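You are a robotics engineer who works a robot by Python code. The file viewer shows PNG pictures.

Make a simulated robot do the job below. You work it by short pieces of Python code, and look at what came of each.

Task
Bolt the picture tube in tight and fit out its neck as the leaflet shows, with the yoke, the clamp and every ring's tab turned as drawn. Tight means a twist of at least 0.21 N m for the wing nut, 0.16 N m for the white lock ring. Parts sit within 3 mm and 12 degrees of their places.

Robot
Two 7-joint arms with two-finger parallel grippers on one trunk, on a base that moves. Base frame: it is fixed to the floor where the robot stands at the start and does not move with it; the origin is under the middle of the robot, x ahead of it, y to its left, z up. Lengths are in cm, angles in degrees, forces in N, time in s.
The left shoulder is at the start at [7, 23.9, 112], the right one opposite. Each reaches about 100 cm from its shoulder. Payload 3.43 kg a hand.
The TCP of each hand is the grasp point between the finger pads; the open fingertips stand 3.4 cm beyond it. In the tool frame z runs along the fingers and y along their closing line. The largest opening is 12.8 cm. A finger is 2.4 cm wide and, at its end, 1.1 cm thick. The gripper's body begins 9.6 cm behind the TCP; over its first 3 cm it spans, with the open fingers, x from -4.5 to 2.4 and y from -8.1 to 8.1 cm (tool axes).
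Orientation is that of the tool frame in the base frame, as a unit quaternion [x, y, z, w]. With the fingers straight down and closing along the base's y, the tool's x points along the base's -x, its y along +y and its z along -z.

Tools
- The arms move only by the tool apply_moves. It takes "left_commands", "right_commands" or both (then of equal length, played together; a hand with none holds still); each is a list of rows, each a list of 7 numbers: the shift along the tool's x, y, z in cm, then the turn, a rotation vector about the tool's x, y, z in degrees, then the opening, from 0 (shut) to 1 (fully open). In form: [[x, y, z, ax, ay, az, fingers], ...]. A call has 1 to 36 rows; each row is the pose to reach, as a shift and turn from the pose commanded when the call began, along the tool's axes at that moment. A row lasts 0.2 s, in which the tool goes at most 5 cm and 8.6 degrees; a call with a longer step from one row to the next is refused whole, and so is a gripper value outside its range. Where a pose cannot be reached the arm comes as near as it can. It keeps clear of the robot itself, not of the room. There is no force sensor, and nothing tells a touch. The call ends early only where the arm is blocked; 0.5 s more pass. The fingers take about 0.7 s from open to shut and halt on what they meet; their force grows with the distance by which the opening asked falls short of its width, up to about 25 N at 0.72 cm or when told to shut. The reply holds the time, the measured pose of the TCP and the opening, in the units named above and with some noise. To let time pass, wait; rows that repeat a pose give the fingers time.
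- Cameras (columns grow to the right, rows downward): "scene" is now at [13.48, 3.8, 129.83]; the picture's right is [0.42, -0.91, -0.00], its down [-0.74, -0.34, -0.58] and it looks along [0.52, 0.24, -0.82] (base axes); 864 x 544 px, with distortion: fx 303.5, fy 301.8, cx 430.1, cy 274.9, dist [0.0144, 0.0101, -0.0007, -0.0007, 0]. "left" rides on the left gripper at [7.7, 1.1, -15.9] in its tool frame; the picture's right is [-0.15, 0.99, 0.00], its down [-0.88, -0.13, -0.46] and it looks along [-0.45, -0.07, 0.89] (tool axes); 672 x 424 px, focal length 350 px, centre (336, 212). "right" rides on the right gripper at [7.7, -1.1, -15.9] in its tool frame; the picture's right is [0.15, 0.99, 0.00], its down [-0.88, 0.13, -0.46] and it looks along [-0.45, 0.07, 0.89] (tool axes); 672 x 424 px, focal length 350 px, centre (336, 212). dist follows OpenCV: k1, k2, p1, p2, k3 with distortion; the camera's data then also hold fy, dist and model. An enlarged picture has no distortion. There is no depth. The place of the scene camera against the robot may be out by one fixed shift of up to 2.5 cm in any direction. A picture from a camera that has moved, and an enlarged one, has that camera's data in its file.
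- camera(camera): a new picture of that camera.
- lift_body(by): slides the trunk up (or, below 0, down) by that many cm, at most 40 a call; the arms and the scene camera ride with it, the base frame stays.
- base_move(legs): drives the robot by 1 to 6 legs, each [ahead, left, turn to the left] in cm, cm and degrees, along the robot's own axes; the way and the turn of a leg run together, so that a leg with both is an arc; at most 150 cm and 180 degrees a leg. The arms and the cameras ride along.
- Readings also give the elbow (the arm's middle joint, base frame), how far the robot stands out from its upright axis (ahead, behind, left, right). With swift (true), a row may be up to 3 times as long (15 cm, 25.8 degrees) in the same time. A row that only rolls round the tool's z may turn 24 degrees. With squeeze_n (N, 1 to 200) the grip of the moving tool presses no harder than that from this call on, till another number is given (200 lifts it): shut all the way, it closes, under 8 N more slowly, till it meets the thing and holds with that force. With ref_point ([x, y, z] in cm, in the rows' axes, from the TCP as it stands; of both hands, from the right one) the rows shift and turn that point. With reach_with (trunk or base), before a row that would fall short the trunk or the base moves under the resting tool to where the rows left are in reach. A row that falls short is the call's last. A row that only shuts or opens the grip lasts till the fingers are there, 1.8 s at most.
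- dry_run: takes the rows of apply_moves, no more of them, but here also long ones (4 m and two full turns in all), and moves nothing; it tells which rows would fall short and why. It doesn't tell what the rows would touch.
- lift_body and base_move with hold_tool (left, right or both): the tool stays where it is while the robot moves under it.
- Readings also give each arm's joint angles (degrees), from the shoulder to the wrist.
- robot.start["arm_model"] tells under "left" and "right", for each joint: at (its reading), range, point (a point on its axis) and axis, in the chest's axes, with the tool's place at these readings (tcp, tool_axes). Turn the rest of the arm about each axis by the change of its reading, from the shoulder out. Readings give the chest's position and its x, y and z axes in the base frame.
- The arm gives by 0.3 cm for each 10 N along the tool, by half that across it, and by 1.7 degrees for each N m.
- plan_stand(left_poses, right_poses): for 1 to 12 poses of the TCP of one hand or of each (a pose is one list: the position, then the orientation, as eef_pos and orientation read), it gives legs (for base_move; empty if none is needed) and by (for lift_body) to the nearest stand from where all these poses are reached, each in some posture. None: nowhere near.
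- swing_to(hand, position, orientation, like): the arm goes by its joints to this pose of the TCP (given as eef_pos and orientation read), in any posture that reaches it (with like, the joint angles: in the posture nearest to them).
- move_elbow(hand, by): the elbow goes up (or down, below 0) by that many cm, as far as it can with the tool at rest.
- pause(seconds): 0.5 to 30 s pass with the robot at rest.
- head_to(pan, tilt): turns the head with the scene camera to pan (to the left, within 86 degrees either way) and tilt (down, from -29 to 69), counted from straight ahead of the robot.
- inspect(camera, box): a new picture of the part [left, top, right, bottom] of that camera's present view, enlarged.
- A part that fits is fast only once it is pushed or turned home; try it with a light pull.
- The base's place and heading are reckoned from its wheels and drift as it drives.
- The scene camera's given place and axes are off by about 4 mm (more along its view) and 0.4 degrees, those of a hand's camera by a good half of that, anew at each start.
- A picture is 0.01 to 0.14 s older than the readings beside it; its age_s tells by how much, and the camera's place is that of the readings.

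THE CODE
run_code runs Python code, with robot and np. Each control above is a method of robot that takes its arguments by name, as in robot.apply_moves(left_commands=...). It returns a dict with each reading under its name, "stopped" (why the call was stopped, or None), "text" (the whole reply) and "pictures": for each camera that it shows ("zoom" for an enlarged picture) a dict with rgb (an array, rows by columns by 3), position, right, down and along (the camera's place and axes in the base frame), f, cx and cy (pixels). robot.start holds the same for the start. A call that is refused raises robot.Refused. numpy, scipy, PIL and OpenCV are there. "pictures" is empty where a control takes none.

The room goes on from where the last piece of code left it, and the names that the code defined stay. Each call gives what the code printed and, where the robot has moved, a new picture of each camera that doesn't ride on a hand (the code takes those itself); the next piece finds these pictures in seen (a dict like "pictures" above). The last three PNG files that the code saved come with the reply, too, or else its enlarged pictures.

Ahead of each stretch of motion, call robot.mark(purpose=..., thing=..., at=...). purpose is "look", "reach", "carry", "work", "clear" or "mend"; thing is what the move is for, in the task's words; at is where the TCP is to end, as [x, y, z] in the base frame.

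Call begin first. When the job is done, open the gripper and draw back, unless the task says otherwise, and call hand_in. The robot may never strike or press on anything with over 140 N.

Request:
begin()

```text
The code runs in /workdir/runs/start0.
clock: 0.0
left_eef_pos: [52.44, 35.92, 110.15]
left_orientation: [0.0, 1.0, 0.0, -0.001]
left_width: 12.81
left_joint angles: [103.2, 57.5, -72.0, 106.7, -73.7, 115.2, -125.9]
left_elbow: [31.78, 58.58, 118.92]
right_eef_pos: [50.48, -13.78, 113.02]
right_orientation: [0.001, 1.0, 0.0, -0.002]
right_width: 12.83
right_joint angles: [103.6, 31.2, -67.1, 108.3, -68.0, 113.7, -95.8]
right_elbow: [43.73, -43.59, 122.06]
trunk travel left (down, up): [-60.0, 34.0]
robot x, y, heading: [0.02, -0.0, 0.1]
stands out: [58.1, 29.9, 66.6, 51.3]
chest position: [0.43, 0.03, 112.04]
chest axes: [[1.0, 0.0, -0.0039], [0.0, 1.0, -0.0008], [0.0039, 0.0008, 1.0]]
head pan, tilt: [24.9, 54.5]
at 0 s; pictures: scene
```

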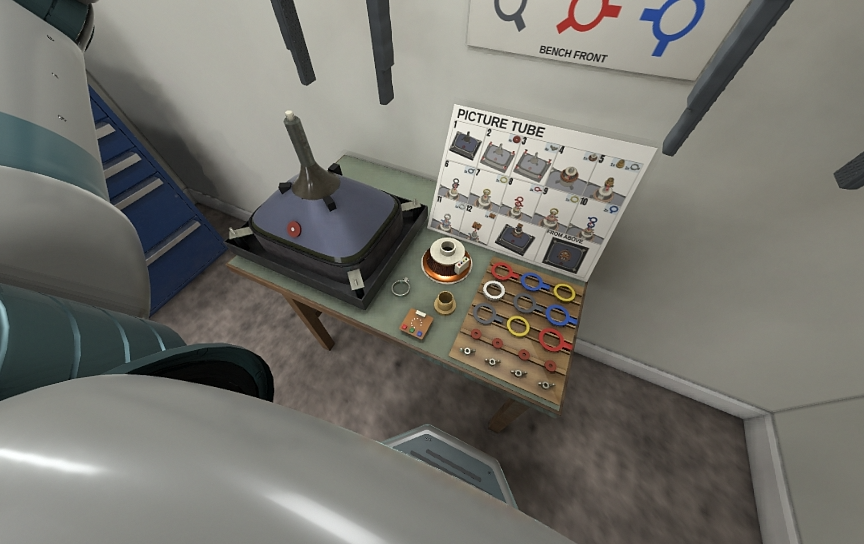

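```python
print(robot.start.keys())
from PIL import Image
def save(p,name):
    Image.fromarray(p['rgb']).save(name)
r=robot.inspect(camera='scene',box=[420,90,670,290]); p=r['pictures']['zoom']; print(p['rgb'].shape, r['text'])
save(p,'a.png')
r=robot.inspect(camera='scene',box=[210,100,440,320]); save(r['pictures']['zoom'],'b.png')
r=robot.inspect(camera='scene',box=[380,220,610,420]); save(r['pictures']['zoom'],'c.png')
print(robot.start['arm_model'])
```

```text
dict_keys(['stopped', 'text', 'clock', 'left_eef_pos', 'left_orientation', 'left_width', 'left_joint angles', 'left_elbow', 'right_eef_pos', 'right_orientation', 'right_width', 'right_joint angles', 'right_elbow', 'trunk travel left (down, up)', 'robot x, y, heading', 'stands out', 'chest position', 'chest axes', 'head pan, tilt', 'pictures', 'arm_model'])
(544, 864, 3) 2.72 times; it has an f, cx and cy of its own
{'left': {'at': [103.18, 57.47, -72.03, 106.68, -73.68, 115.21, -125.95], 'range': [[-66.0, 170.0], [-23.0, 147.0], [-147.0, 147.0], [2.0, 144.0], [-164.0, 164.0], [-115.0, 115.0], [-172.0, 172.0]], 'point': [[6.56, 16.24, 0.08], [6.56, 23.85, 0.08], [13.28, 34.68, 1.69], [31.28, 58.29, 7.04], [39.27, 52.56, 12.51], [51.37, 35.8, 22.34], [51.41, 35.8, 16.84]], 'axis': [[0.0, -1.0, -0.0008], [-0.2319, -0.0008, 0.9727], [-0.5231, -0.843, -0.1254], [0.4736, -0.1652, -0.8651], [-0.5286, 0.7323, -0.4293], [0.8091, 0.5876, 0.006], [-0.007, -0.0005, 1.0]], 'slides': [False, False, False, False, False, False, False], 'tcp': [51.54, 35.81, -1.26], 'tool_axes': [[-1.0, -0.0007, -0.007], [-0.0007, 1.0, 0.0005], [0.007, 0.0005, -1.0]]}, 'right': {'at': [103.59, 31.18, -67.09, 108.31, -68.04, 113.71, -95.83], 'range': [[-66.0, 170.0], [-23.0, 147.0], [-147.0, 147.0], [2.0, 144.0], [-164.0, 164.0], [-115.0, 115.0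], [-172.0, 172.0]], 'point': [[6.56, -16.42, 0.05], [6.56, -24.04, 0.04], [17.24, -30.69, 2.66], [43.36, -43.65, 10.38], [47.28, -34.64, 15.87], [49.35, -13.8, 25.1], [49.39, -13.8, 19.6]], 'axis': [[0.0, -1.0, -0.0008], [0.2388, 0.0008, -0.9711], [0.8308, -0.5179, 0.2039], [-0.4157, -0.3337, 0.8461], [0.0904, 0.9105, 0.4035], [-0.9948, 0.1017, -0.0066], [0.0067, 0.0008, -1.0]], 'slides': [False, False, False, False, False, False, False], 'tcp': [49.51, -13.78, 1.5], 'tool_axes': [[-1.0, 0.0001, -0.0067], [0.0001, 1.0, 0.0008], [0.0067, 0.0008, -1.0]]}}
at 0 s; pictures: a.png, b.png, c.png
```

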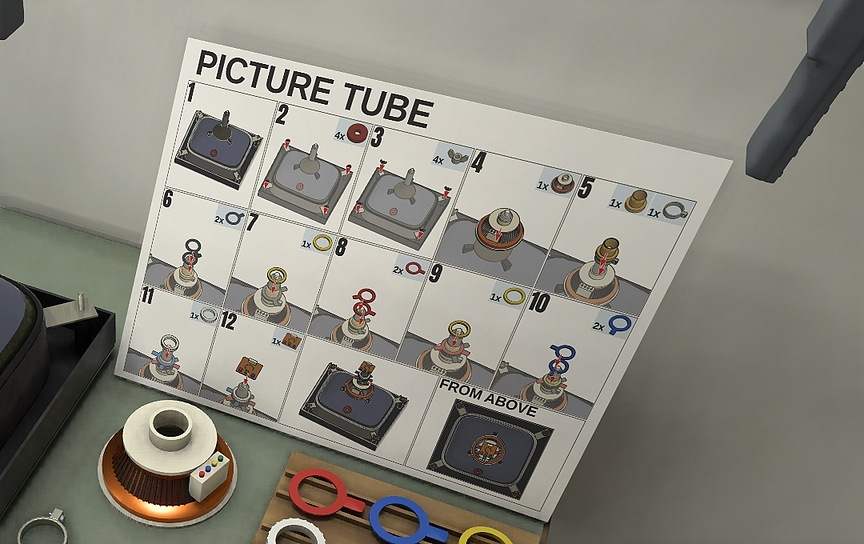

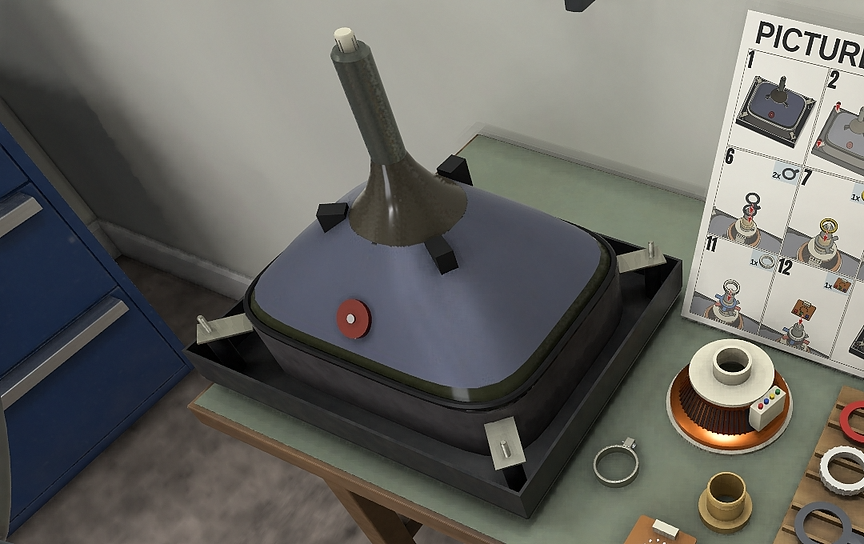

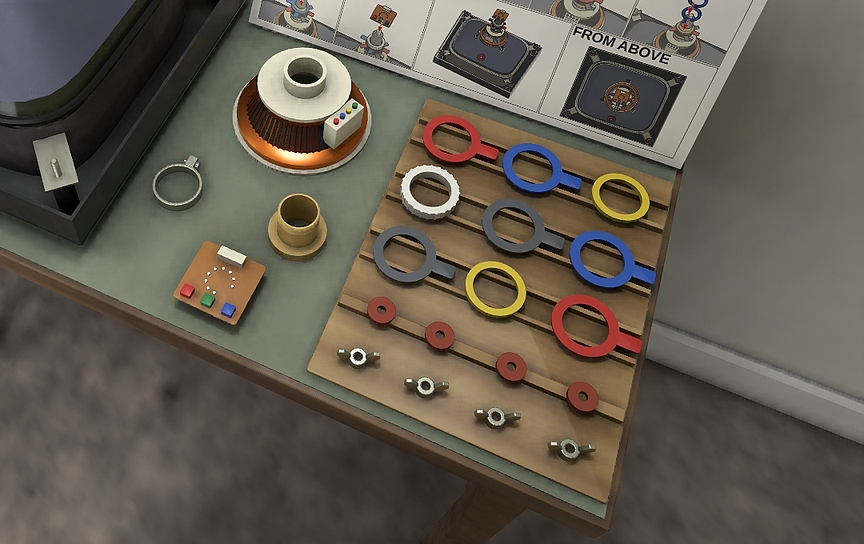

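```python
def zoom(box,name,cam='scene'):
    r=robot.inspect(camera=cam,box=box); p=r['pictures']['zoom']; save(p,name); return p
zoom([440,110,560,186],'a.png');zoom([540,135,660,211],'b.png');zoom([430,165,550,241],'c.png')
```

```text
at 0 s; pictures: a.png, b.png, c.png
```

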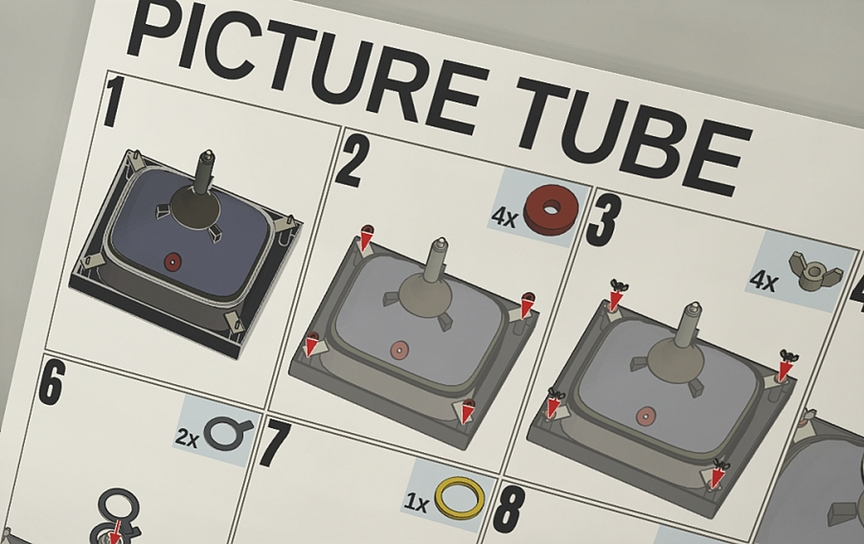

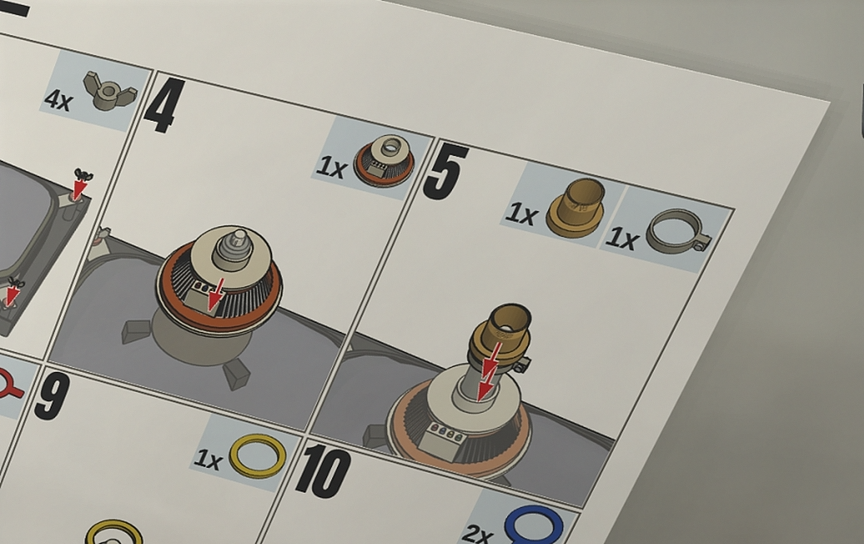

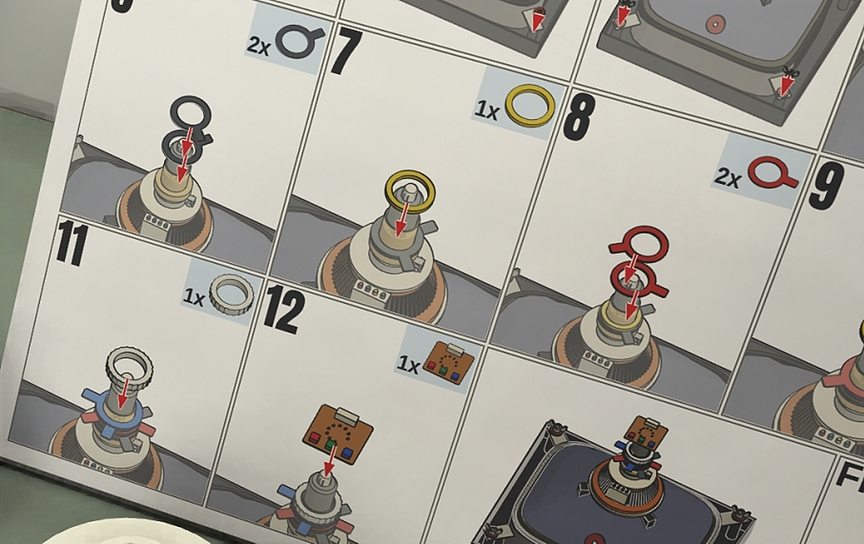

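```python
zoom([510,180,630,256],'a.png');zoom([486,212,606,288],'b.png');zoom([460,0,730,120],'c.png')
```

```text
at 0 s; pictures: a.png, b.png, c.png
```

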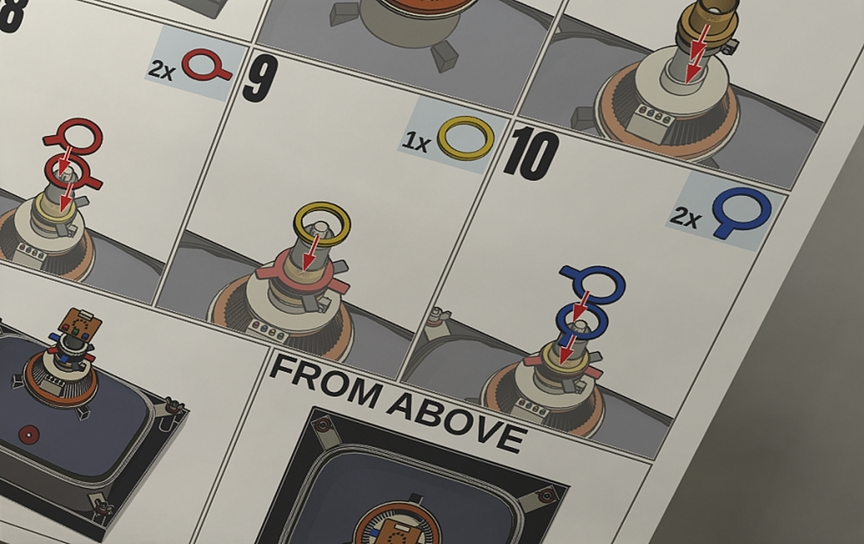

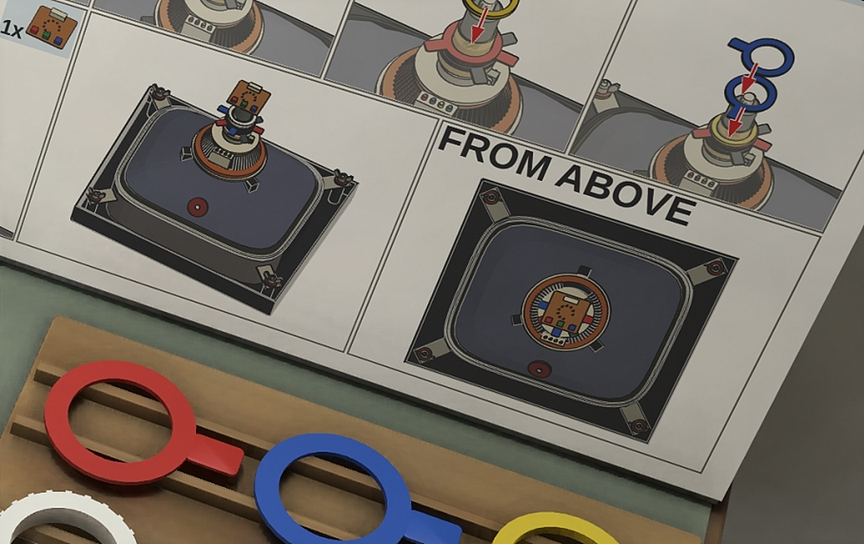

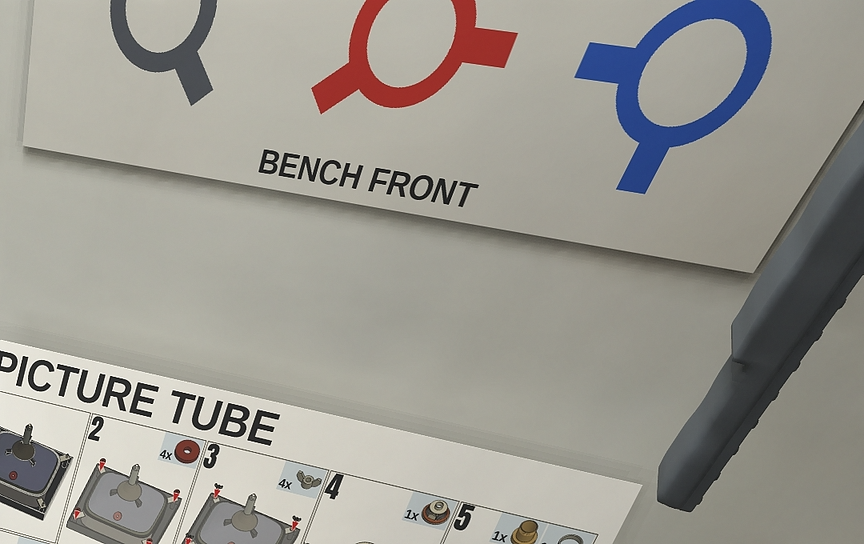

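```python
S0=robot.start['pictures']['scene']
L0=robot.camera(camera='left')['pictures']['left']; R0=robot.camera(camera='right')['pictures']['right']
save(L0,'a.png'); save(R0,'b.png')
for p in (S0,L0,R0): print({k:v for k,v in p.items() if k!='rgb'})
```

```text
{'position': array([ 13.48,   3.8 , 129.83]), 'right': array([ 4.207e-01, -9.072e-01, -9.000e-04]), 'down': array([-0.7408, -0.343 , -0.5776]), 'along': array([ 0.5236,  0.2436, -0.8164]), 'f': 303.5, 'cx': 430.1, 'cy': 274.9, 'fy': 301.8, 'dist': array([ 0.0144,  0.0101, -0.0007, -0.0007,  0.    ]), 'model': 'radial', 'age_s': 0.04}
{'position': array([ 44.86,  37.16, 126.19]), 'right': array([ 0.1465,  0.9892, -0.0016]), 'down': array([ 0.8808, -0.1297,  0.4553]), 'along': array([ 0.4502, -0.068 , -0.8903]), 'f': 350.4, 'cx': 336.0, 'cy': 212.0, 'age_s': 0.015}
{'position': array([ 42.55, -14.82, 129.03]), 'right': array([-0.1467,  0.9891, -0.    ]), 'down': array([0.882 , 0.1308, 0.4527]), 'along': array([ 0.4478,  0.0664, -0.8917]), 'f': 350.4, 'cx': 336.0, 'cy': 212.0, 'age_s': 0.04}
at 0 s; pictures: a.png, b.png
```

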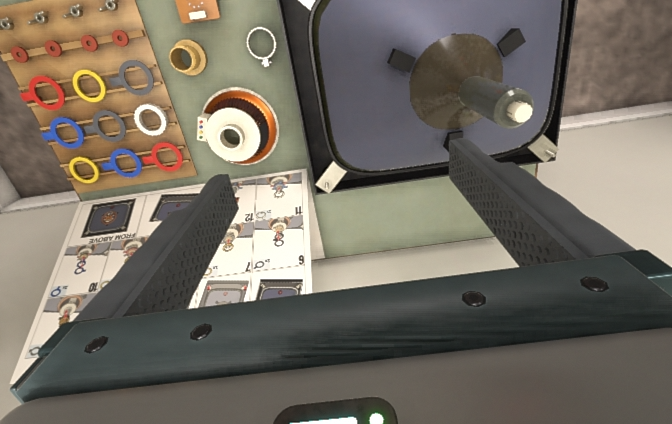

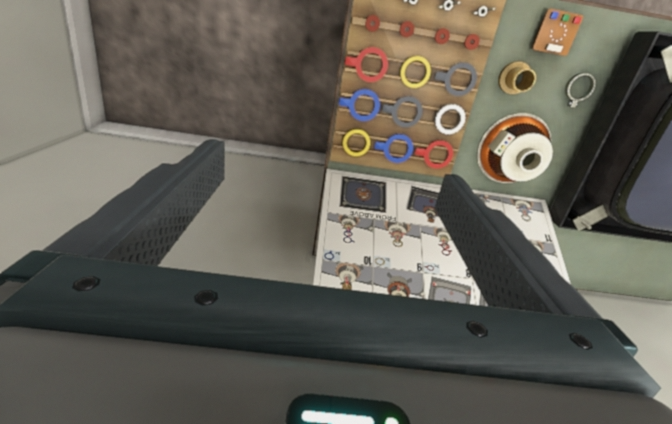

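```python
robot.mark(purpose='look',thing='wall chart of the tab directions',at=[50.5,-13.8,113])
r=robot.head_to(pan=10,tilt=38); print(r['text'])
```

```text
clock: 1.2
left_eef_pos: [52.45, 35.9, 110.13]
left_orientation: [0.0, 1.0, 0.0, -0.001]
left_width: 12.81
left_joint angles: [103.1, 57.4, -72.0, 106.6, -73.6, 115.2, -125.9]
left_elbow: [31.78, 58.58, 118.92]
right_eef_pos: [50.38, -13.52, 113.11]
right_orientation: [0.001, 1.0, -0.001, -0.002]
right_width: 12.83
right_joint angles: [103.6, 31.1, -67.1, 108.3, -67.9, 113.8, -95.7]
right_elbow: [43.6, -43.28, 122.21]
trunk travel left (down, up): [-60.0, 34.0]
robot x, y, heading: [0.02, -0.0, 0.1]
stands out: [58.2, 29.9, 66.6, 51.3]
chest position: [0.43, 0.03, 112.04]
chest axes: [[1.0, 0.0, -0.0039], [0.0, 1.0, -0.0008], [0.0039, 0.0008, 1.0]]
head pan, tilt: [10.0, 38.0]
at 1 s; pictures: scene
```

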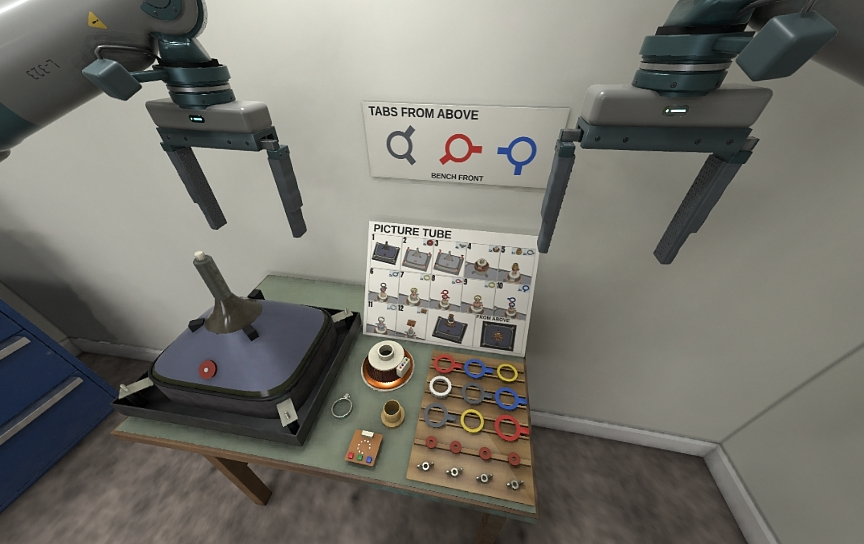

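```python
S1=seen['scene']
print({k:v for k,v in S1.items() if k!='rgb'})
Zch=zoom([355,80,575,210],'a.png')
print({k:v for k,v in Zch.items() if k!='rgb'})
Zfa=zoom([425,295,530,361],'b.png')
Zs5=zoom([455,235,545,292],'c.png')
```

```text
{'position': array([ 16.06,   1.97, 132.64]), 'right': array([ 1.738e-01, -9.848e-01,  1.000e-04]), 'down': array([-0.6097, -0.1077, -0.7853]), 'along': array([ 0.7734,  0.1364, -0.6191]), 'f': 303.5, 'cx': 430.1, 'cy': 274.9, 'fy': 301.8, 'dist': array([ 0.0144,  0.0101, -0.0007, -0.0007,  0.    ]), 'model': 'radial', 'age_s': 0.03}
{'position': array([ 16.06,   1.97, 132.64]), 'right': array([ 1.738e-01, -9.848e-01,  1.000e-04]), 'down': array([-0.6097, -0.1077, -0.7853]), 'along': array([ 0.7734,  0.1364, -0.6191]), 'f': 1196.2, 'cx': 295.2, 'cy': 782.5, 'age_s': 0.03}
at 1 s; pictures: a.png, b.png, c.png
```

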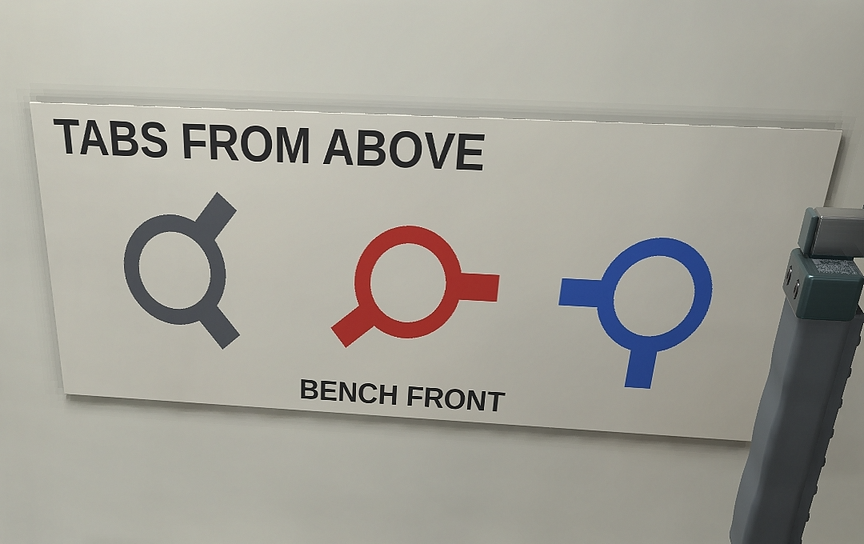

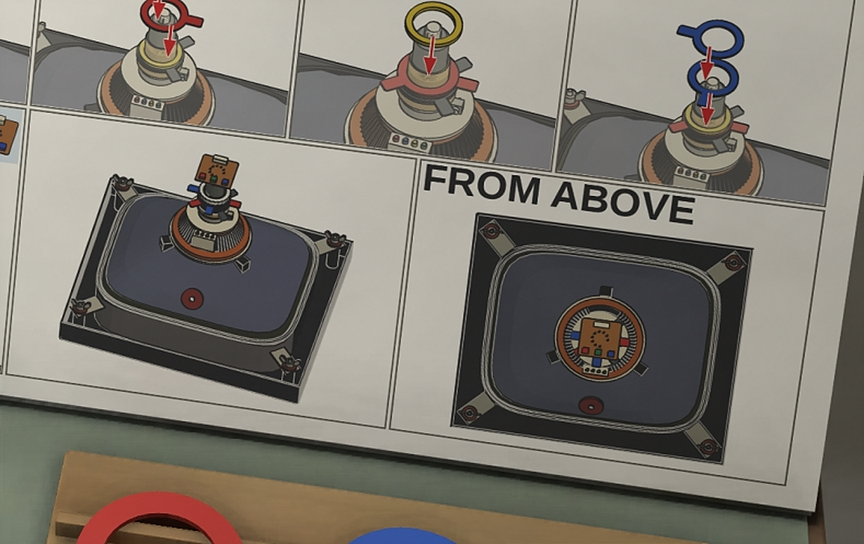

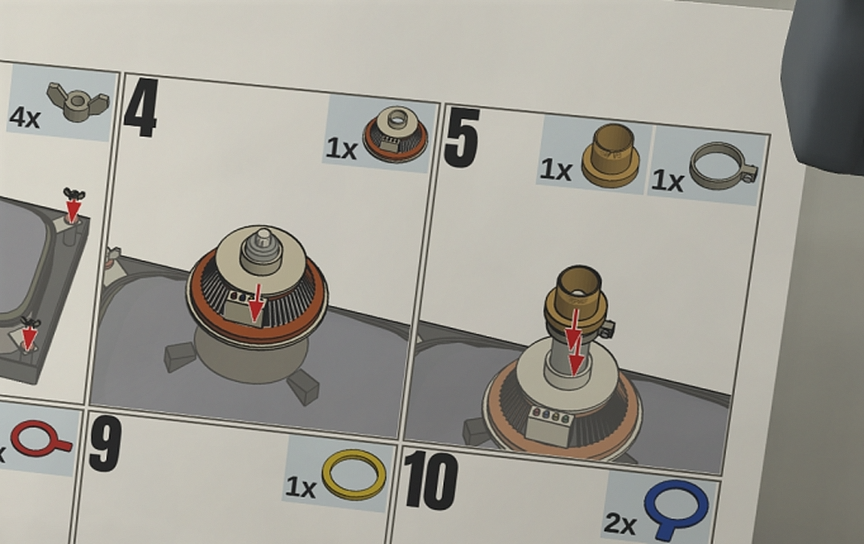

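```python
import cv2
from scipy.spatial.transform import Rotation as Rot
def ray(p,u,v):
    if 'dist' in p:
        K=np.array([[p['f'],0,p['cx']],[0,p.get('fy',p['f']),p['cy']],[0,0,1.]])
        x,y=cv2.undistortPoints(np.array([[[u,v]]],float),K,np.array(p['dist']))[0,0]
    else:
        x,y=(u-p['cx'])/p['f'],(v-p['cy'])/p['f']
    d=x*np.array(p['right'])+y*np.array(p['down'])+np.array(p['along'])
    return np.array(p['position'],float),d/np.linalg.norm(d)
def proj(p,X):
    X=np.asarray(X,float); d=X-np.array(p['position'])
    x=d@np.array(p['right']);y=d@np.array(p['down']);z=d@np.array(p['along'])
    x=x/z;y=y/z
    if 'dist' in p:
        k1,k2,p1,p2,k3=p['dist'];r2=x*x+y*y;c=1+k1*r2+k2*r2*r2+k3*r2**3
        x,y=x*c+2*p1*x*y+p2*(r2+2*x*x),y*c+p1*(r2+2*y*y)+2*p2*x*y
    return np.stack([p['f']*x+p['cx'],p.get('fy',p['f'])*y+p['cy']],-1)
def onz(p,u,v,z):
    o,d=ray(p,u,v); return o+d*(z-o[2])/d[2]
def tri(obs):
    A=np.zeros((3,3));b=np.zeros(3)
    for p,u,v in obs:
        o,d=ray(p,u,v);M=np.eye(3)-np.outer(d,d);A+=M;b+=M@o
    X=np.linalg.solve(A,b)
    return X,[np.round(proj(p,X)-[u,v],1) for p,u,v in obs]
np.set_printoptions(precision=2,suppress=True,linewidth=160)
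# rectify chart
src=np.float32([[30,101],[842,129],[790,443],[65,394]])
# lower right is hidden: estimate from plane geometry instead
def rect_plane(p,o,ex,ey,w,h,s):
    U,V=np.meshgrid(np.arange(int(w*s))/s,np.arange(int(h*s))/s)
    X=np.array(o)+U[...,None]*np.array(ex)+V[...,None]*np.array(ey)
    uv=proj(p,X).astype(np.float32)
    return cv2.remap(p['rgb'],uv[...,0],uv[...,1],cv2.INTER_CUBIC)
def onx(p,u,v,x):
    o,d=ray(p,u,v); return o+d*(x-o[0])/d[0]
for uv in [(30,101),(842,129),(65,394),(750,441)]: print(onx(Zch,*uv,85))
g=[(175,268),(227,201),(231,341)];r_=[(408,281),(499,288),(338,337)];b_=[(655,295),(560,291),(637,387)]
for nm,pts in (('grey',g),('red',r_),('blue',b_)):
    c=onx(Zch,*pts[0],85)
    print(nm,[round(np.degrees(np.arctan2((onx(Zch,*q,85)-c)[2],-(onx(Zch,*q,85)-c)[1])),1) for q in pts[1:]])
ZS_a=zoom([400,340,560,510],'a.png');ZS_b=zoom([310,330,430,480],'b.png');ZS_c=zoom([100,240,370,450],'c.png')
```

```text
[ 85.    28.48 121.7 ]
[ 85.   -12.85 121.59]
[ 85.    28.5  105.88]
[ 85.   -12.13 105.78]
grey [np.float64(49.0), np.float64(-51.4)]
red [np.float64(-1.4), np.float64(-139.6)]
blue [np.float64(-179.5), np.float64(-90.9)]
at 1 s; pictures: a.png, b.png, c.png
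```

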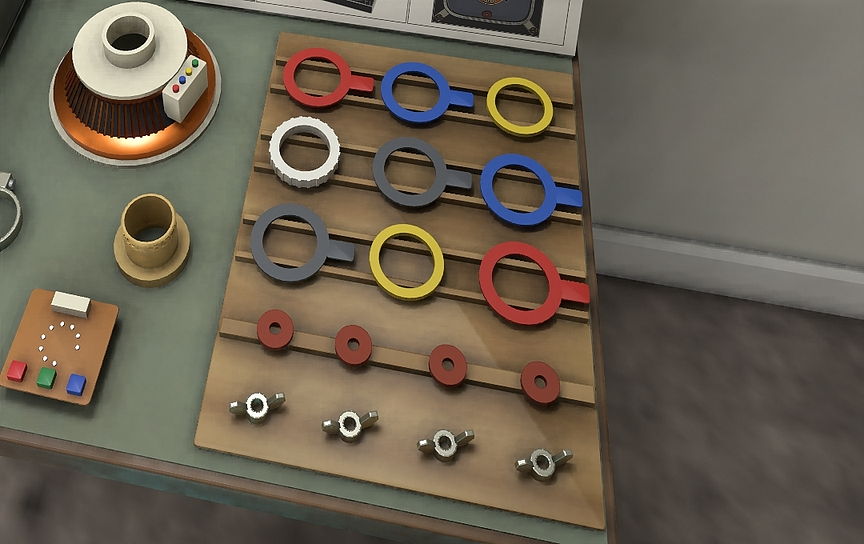

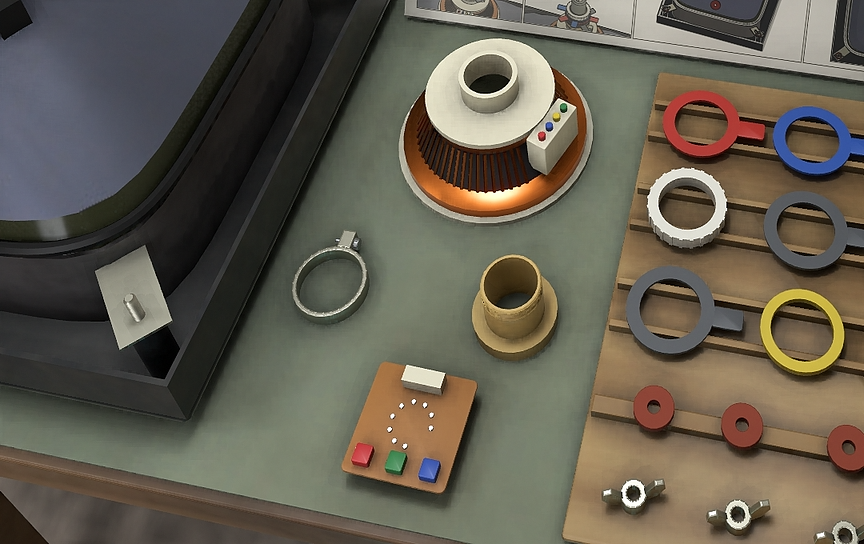

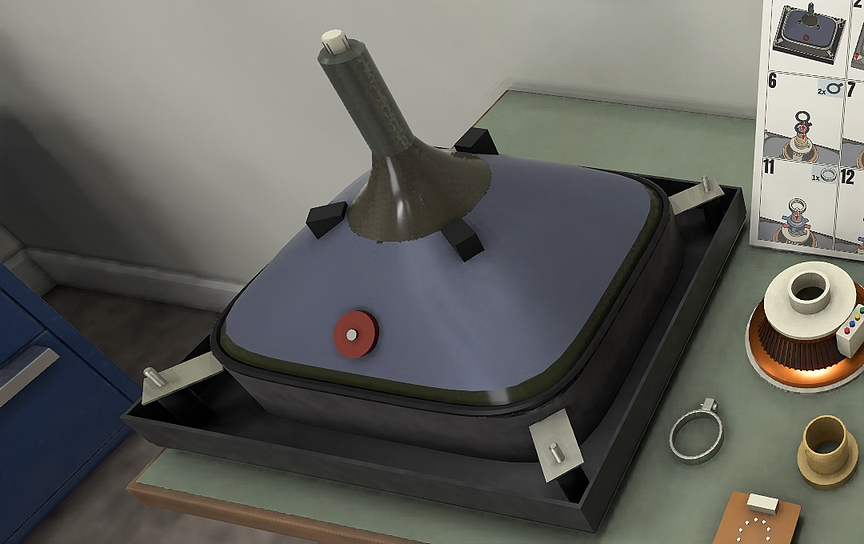

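```python
ZL_a=zoom([0,0,200,200],'a.png','left');ZL_b=zoom([150,0,370,200],'b.png','left');ZL_c=zoom([370,0,600,200],'c.png','left')
```

```text
at 1 s; pictures: a.png, b.png, c.png
```

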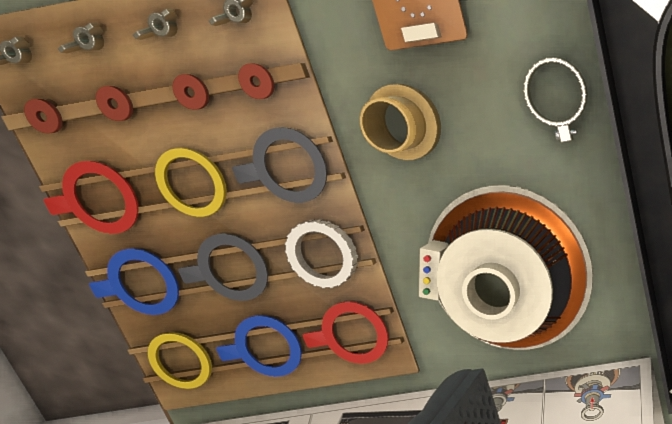

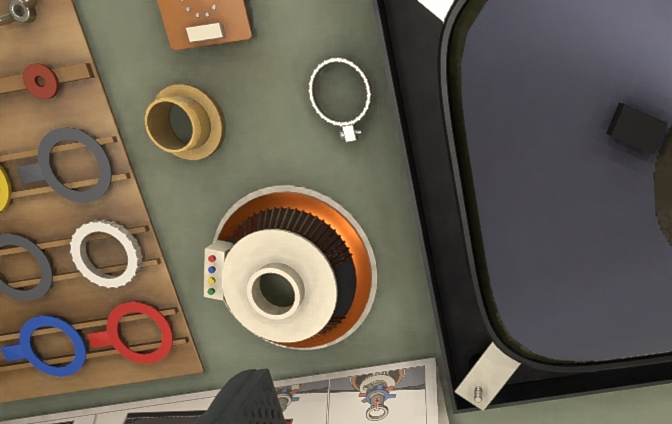

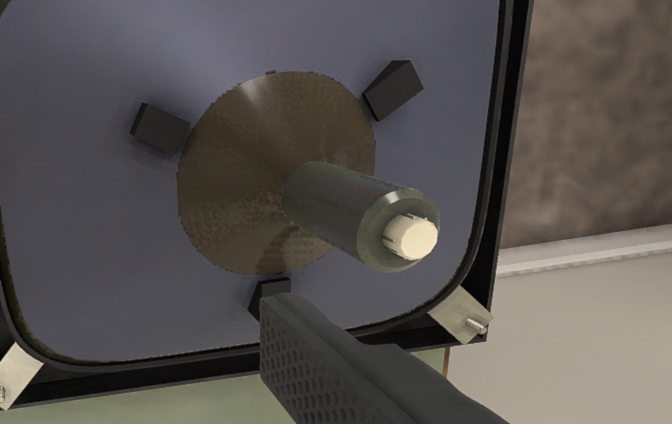

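```python
ZR_a=zoom([320,0,510,180],'a.png','right');ZR_b=zoom([470,0,672,240],'b.png','right')
```

```text
at 1 s; pictures: a.png, b.png
```

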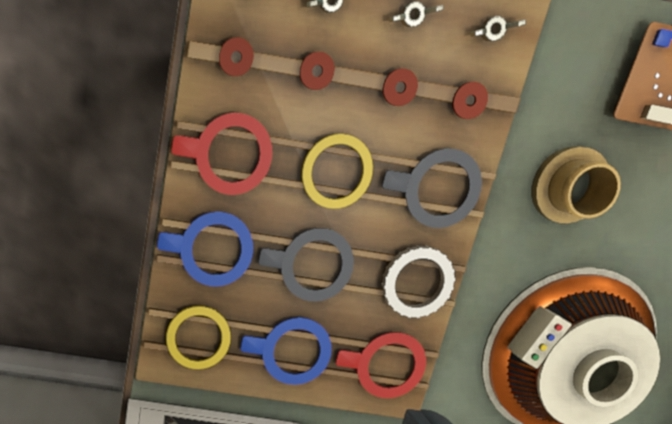

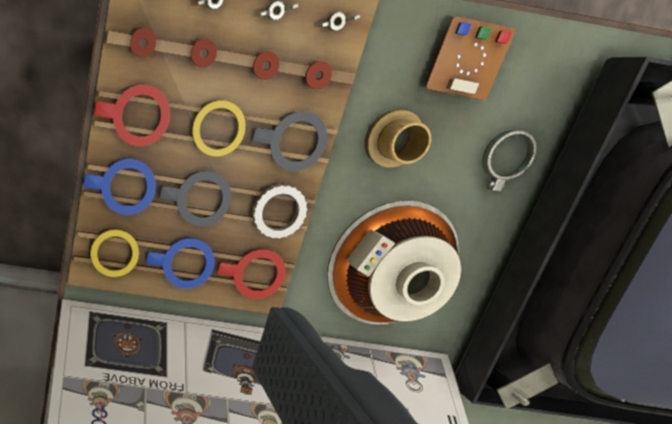

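```python
feat={ # ZL_a, ZR_a, ZS_a
'w1':((255.5,81),(470,100),(275,329)),
'w2':((189.5,91),(400.5,87),(353,345)),
'w3':((114,103),(317,70),(448,365)),
'w4':((42.5,115.5),(235.5,56),(540,382)),
'greyA':((289,165),(443,188),(289,242)),
'yelA':((190.5,182),(337.5,171),(407,261)),
'redA':((99,197),(234,153),(521,283)),
'white':((320,254),(419.5,281),(304,149)),
'greyB':((232,266),(317,264),(410,172)),
'blueA':((142,281.5),(217,248),(519,189)),
'redB':((354,332),(391,365),(317,77)),
'blueB':((267,345),(297,350),(415,92)),
'yelB':((179,360),(198,337),(520,105)),
'n1':((237,9),(495.5,28),(257.5,405)),
'n2':((162,23),(414,14),(350,424)),
}
P={}
for k,(a,b,c) in feat.items():
    X,e=tri([(ZL_a,*a),(ZR_a,*b)]); P[k]=X
    print(k,X,e,proj(ZS_a,X)-c)
from scipy.optimize import least_squares
def shifted(p,s):
    q=dict(p); q['position']=np.array(p['position'])+s; return q
f=lambda s:np.concatenate([proj(shifted(ZS_a,s),P[k])-feat[k][2] for k in feat])
sol=least_squares(f,np.zeros(3));print(sol.x,np.abs(sol.fun).max())
```

```text
w1 [40.71  5.92 69.37] [array([-1.2, -3.3]), array([-1.2,  3.4])] [ 2.83 30.59]
w2 [40.64  1.2  69.47] [array([-1.3, -3.1]), array([-1.1,  3.4])] [ 3.06 30.06]
w3 [40.53 -4.36 69.44] [array([-1.8, -3.9]), array([-1.1,  4.3])] [ 2.72 30.37]
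w4 [40.53 -9.68 69.48] [array([-2., -4.]), array([-1. ,  4.5])] [ 4.05 30.78]
greyA [46.19  5.91 69.16] [array([-1. , -3.1]), array([-1.1,  3.3])] [ 3.33 28.84]
yelA [46.22 -1.54 69.37] [array([-1.3, -3.4]), array([-1. ,  3.8])] [ 1.49 28.51]
redA [46.18 -8.66 69.37] [array([-1.7, -4. ]), array([-0.9,  4.5])] [ 2.27 27.4 ]
white [52.47  5.98 69.69] [array([-1. , -3.5]), array([-1. ,  3.7])] [ 1.58 28.14]
greyB [52.46 -1.38 69.1 ] [array([-1. , -3.1]), array([-0.8,  3.4])] [ 1.81 27.34]
blueA [52.46 -8.64 69.29] [array([-1.5, -4.1]), array([-0.9,  4.6])] [ 1.46 26.52]
redB [58.9   5.94 69.01] [array([-0.6, -2.6]), array([-0.7,  2.7])] [ 1.67 26.16]
blueB [58.84 -1.35 69.08] [array([-0.8, -3.2]), array([-0.7,  3.5])] [ 1.89 26.22]
yelB [58.95 -8.85 69.23] [array([-1. , -3.6]), array([-0.7,  4. ])] [ 1.21 26.71]
n1 [36.48  6.32 69.03] [array([-1.2, -2.9]), array([-1.2,  3. ])] [ 0.85 34.65]
n2 [36.5   1.   69.04] [array([-1.3, -2.9]), array([-1.1,  3.2])] [ 1.43 33.9 ]
[-1.07 -0.33 -1.51] 2.3018086377978193
at 1 s; pictures: none, as the robot has not moved
```

```python
SH=sol.x.copy()
def zs(box,name):
    p=zoom(box,name); return shifted(p,SH)
ZS_a=shifted(ZS_a,SH);ZS_b=shifted(ZS_b,SH);ZS_c=shifted(ZS_c,SH)
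ZS_d=zs([230,375,374,465],'a.png');ZS_e=zs([150,240,294,345],'b.png');ZS_f=zs([290,290,434,380],'c.png')
```

```text
at 1 s; pictures: a.png, b.png, c.png
```

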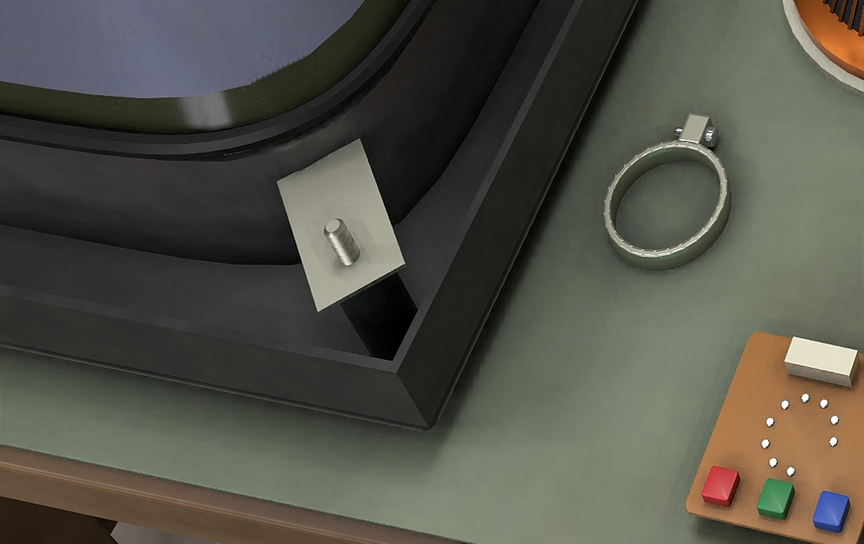

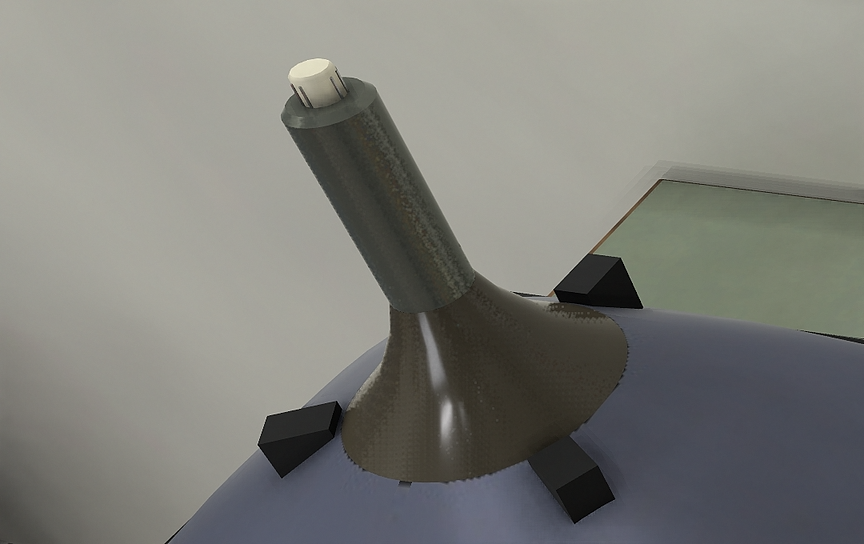

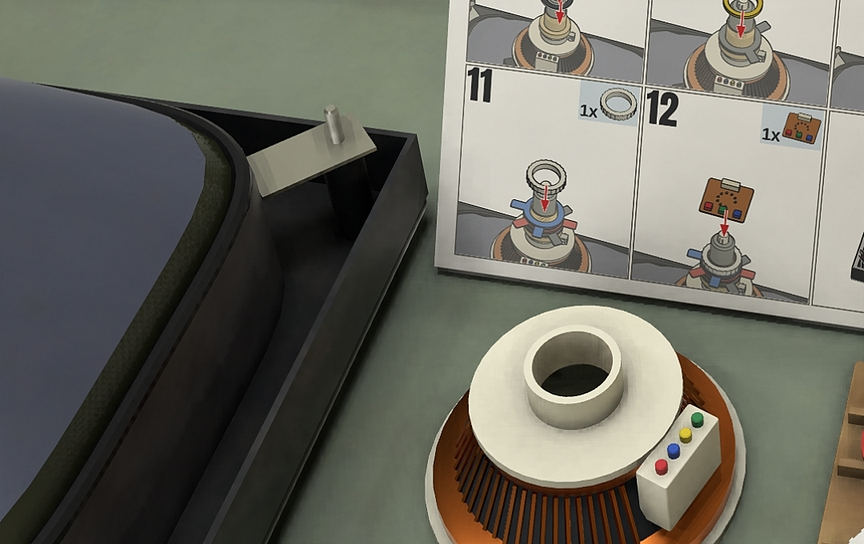

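```python
def T(name,obs):
    X,e=tri(obs);P[name]=X;print(name,X,e);return X
T('cap',[(ZS_e,313,70),(ZL_c,416,238)])
T('studBR_top',[(ZS_f,331,108),(ZL_b,478.5,398)])
T('studBR_top2',[(ZS_f,331,108),(ZR_b,527,403)])
T('plateBRa',[(ZS_f,376,149),(ZL_b,456,391),(ZR_b,498,389)])
T('yoke_top',[(ZS_f,573,360),(ZL_b,274,292),(ZR_b,423,286)])
T('yoke_red',[(ZS_f,661,466),(ZL_b,211.5,258.5),(ZR_a,559,327)])
T('yoke_green',[(ZS_f,697,418),(ZL_b,211,291.5),(ZR_a,535,360)])
T('sleeve_top',[(ZS_b,511,282),(ZL_b,172,125),(ZR_b,412,145)])
T('clamp_top',[(ZS_d,666,199),(ZL_b,340,92),(ZR_b,513,156)])
T('clamp_h',[(ZS_d,696,126),(ZL_b,349,135),(ZR_b,498,187)])
T('board_conn',[(ZS_b,424,375),(ZL_b,203.5,33),(ZR_b,465,88)])
T('board_red',[(ZS_b,362,453),(ZR_b,506,36)])
T('board_blue',[(ZS_b,429,469),(ZR_b,464,28)])
for z in (73,74,75,76): print(z,onz(ZS_d,333,225,z),onz(ZS_c,147,371,z),onz(ZL_c,483,329,z),onz(ZS_f,331,108,z))
```

```text
cap [ 51.87  49.38 100.73] [array([-4.9,  0.9]), array([-3.3,  3.5])]
studBR_top [65.66 32.51 76.7 ] [array([-2.9,  2.6]), array([-1.1,  2. ])]
studBR_top2 [65.13 32.   77.4 ] [array([0.7, 1. ]), array([0.4, 0.4])]
plateBRa [65.41 30.76 74.78] [array([-3.5,  2.9]), array([-1.6, -1. ]), array([-0.7,  2.4])]
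yoke_top [56.31 19.32 74.55] [array([-2.7,  4.7]), array([-1.6,  0.1]), array([-0.1,  2.1])]
yoke_red [53.49 15.19 73.08] [array([-1.4,  0.8]), array([-1.1, -2.4]), array([-1.3,  3.1])]
yoke_green [55.86 14.39 73.03] [array([-1.2, -0.2]), array([-0.6, -1.2]), array([-1. ,  1.3])]
sleeve_top [44.82 14.85 71.81] [array([-1.9,  0.3]), array([-1.3, -1.1]), array([-1.3,  1.4])]
clamp_top [44.48 25.96 68.89] [array([-3.,  0.]), array([-1. , -1.5]), array([-1.5,  1.4])]
clamp_h [47.3  25.93 68.84] [array([-1.3,  0.7]), array([-0.7, -1. ]), array([-0.7,  1.2])]
board_conn [39.77 18.28 70.43] [array([-0.8, -0.6]), array([-0.7, -1.9]), array([-1.2,  1.2])]
board_red [35.47 20.   70.55] [array([0.3, 0.3]), array([0.1, 0.2])]
board_blue [35.42 16.45 70.31] [array([0.6, 0.7]), array([0.3, 0.4])]
73 [39.83 34.6  73.  ] [39.8  70.85 73.  ] [66.77 68.45 73.  ] [69.29 34.54 73.  ]
74 [39.41 34.03 74.  ] [39.38 69.66 74.  ] [66.36 67.86 74.  ] [68.36 33.98 74.  ]
75 [38.98 33.47 75.  ] [38.95 68.47 75.  ] [65.95 67.27 75.  ] [67.42 33.41 75.  ]
76 [38.55 32.9  76.  ] [38.52 67.28 76.  ] [65.54 66.68 76.  ] [66.49 32.84 76.  ]
at 1 s; pictures: none, as the robot has not moved
```

```python
ZS_g=zs([340,205,560,375],'a.png');ZS_h=zs([405,420,549,510],'b.png');ZS_i=zs([405,345,549,445],'c.png')
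r=robot.camera(camera='left');print(r.keys(),r['text'])
```

```text
dict_keys(['stopped', 'text', 'taken', 'pictures']) taken
at 1 s; pictures: a.png, b.png, c.png
```

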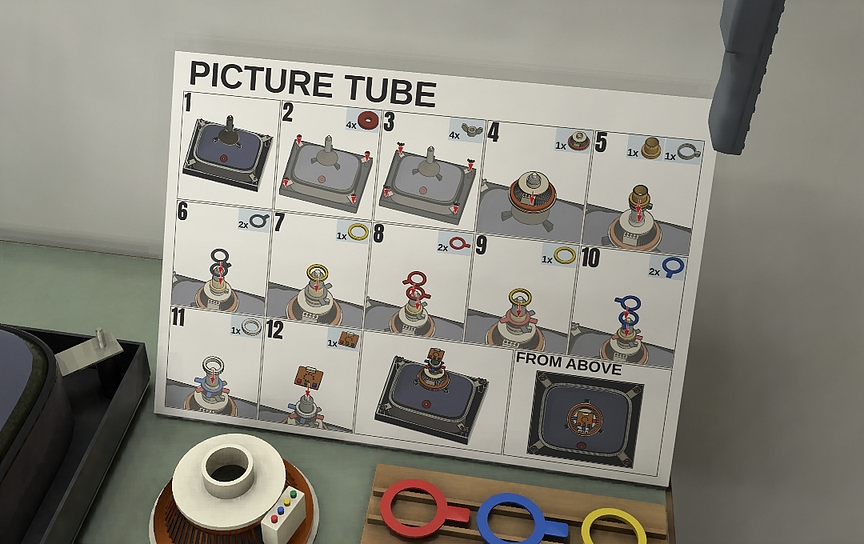

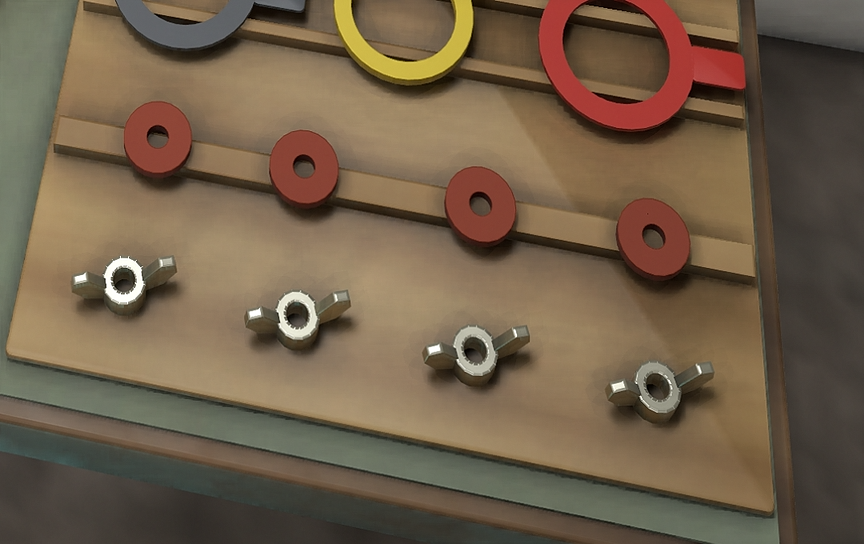

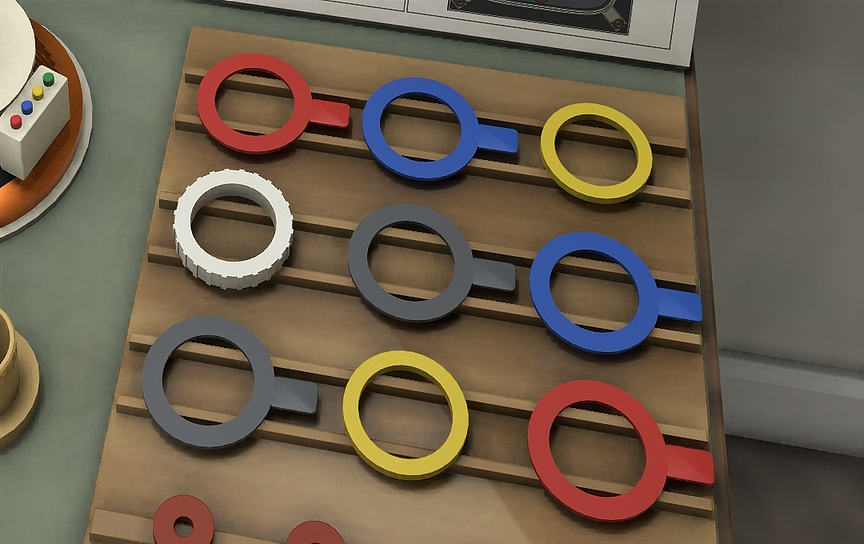

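```python
def ortho(p,c,z,half=4,s=100,grid=1.0,circles=(),hy=None):
    # up=+x, right=-y
    hy=hy or half
    o=[c[0]+half,c[1]+hy,z]
    im=rect_plane(p,o,[0,-1,0],[-1,0,0],2*hy,2*half,s).copy()
    if grid:
        for x in np.arange(np.ceil((c[0]-half)/grid)*grid,c[0]+half,grid):
            v=int(round((o[0]-x)*s)); cv2.line(im,(0,v),(12,v),(0,255,255),1); cv2.putText(im,f'{x:g}',(14,v+4),0,0.4,(0,255,255),1)
        for y in np.arange(np.ceil((c[1]-hy)/grid)*grid,c[1]+hy,grid):
            u=int(round((o[1]-y)*s)); cv2.line(im,(u,0),(u,12),(0,255,255),1); cv2.putText(im,f'{y:g}',(u-8,24),0,0.4,(0,255,255),1)
    for (x,y,r_) in circles:
        cv2.circle(im,(int(round((o[1]-y)*s*16)),int(round((o[0]-x)*s*16))),int(round(r_*s*16)),(0,255,0),1,cv2.LINE_AA,4)
    return im
def sv(im,name): Image.fromarray(im).save(name)
sv(ortho(ZS_h,[39,-2],69.3,half=6,hy=11,s=45),'a.png')
sv(ortho(ZS_i,[52.5,-2],69.2,half=10,hy=11,s=45),'b.png')
T('leafBL',[(ZS_g,154,413),(ZL_b,436,359),(ZR_b,450,351)])
T('leafBR',[(ZS_g,669,483),(ZR_a,129,400)])
for x in (70,72,74,76,78,80): print(onx(ZS_g,175,51,x))
ps=[robot.camera(camera='left')['pictures']['left'] for i in range(5)]
for p in ps: print(p['position'],p['along']*1000,p['age_s'])
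```

```text
leafBL [64.66 28.84 68.49] [array([-2.4,  1.4]), array([-2.2, -3.7]), array([-1.5,  4.3])]
leafBR [ 64.22 -13.17  69.51] [array([1. , 0.7]), array([0.8, 0.7])]
[ 70.    24.54 100.03]
[72.   25.37 98.9 ]
[74.   26.2  97.76]
[76.   27.04 96.63]
[78.   27.87 95.5 ]
[80.   28.7  94.37]
[ 44.88  37.15 126.17] [ 449.3  -68.8 -890.7] 0.039
[ 44.88  37.15 126.17] [ 449.3  -68.8 -890.7] 0.039
[ 44.88  37.15 126.17] [ 449.3  -68.8 -890.7] 0.039
[ 44.88  37.15 126.17] [ 449.3  -68.8 -890.7] 0.039
[ 44.88  37.15 126.17] [ 449.3  -68.8 -890.7] 0.039
at 1 s; pictures: a.png, b.png
```

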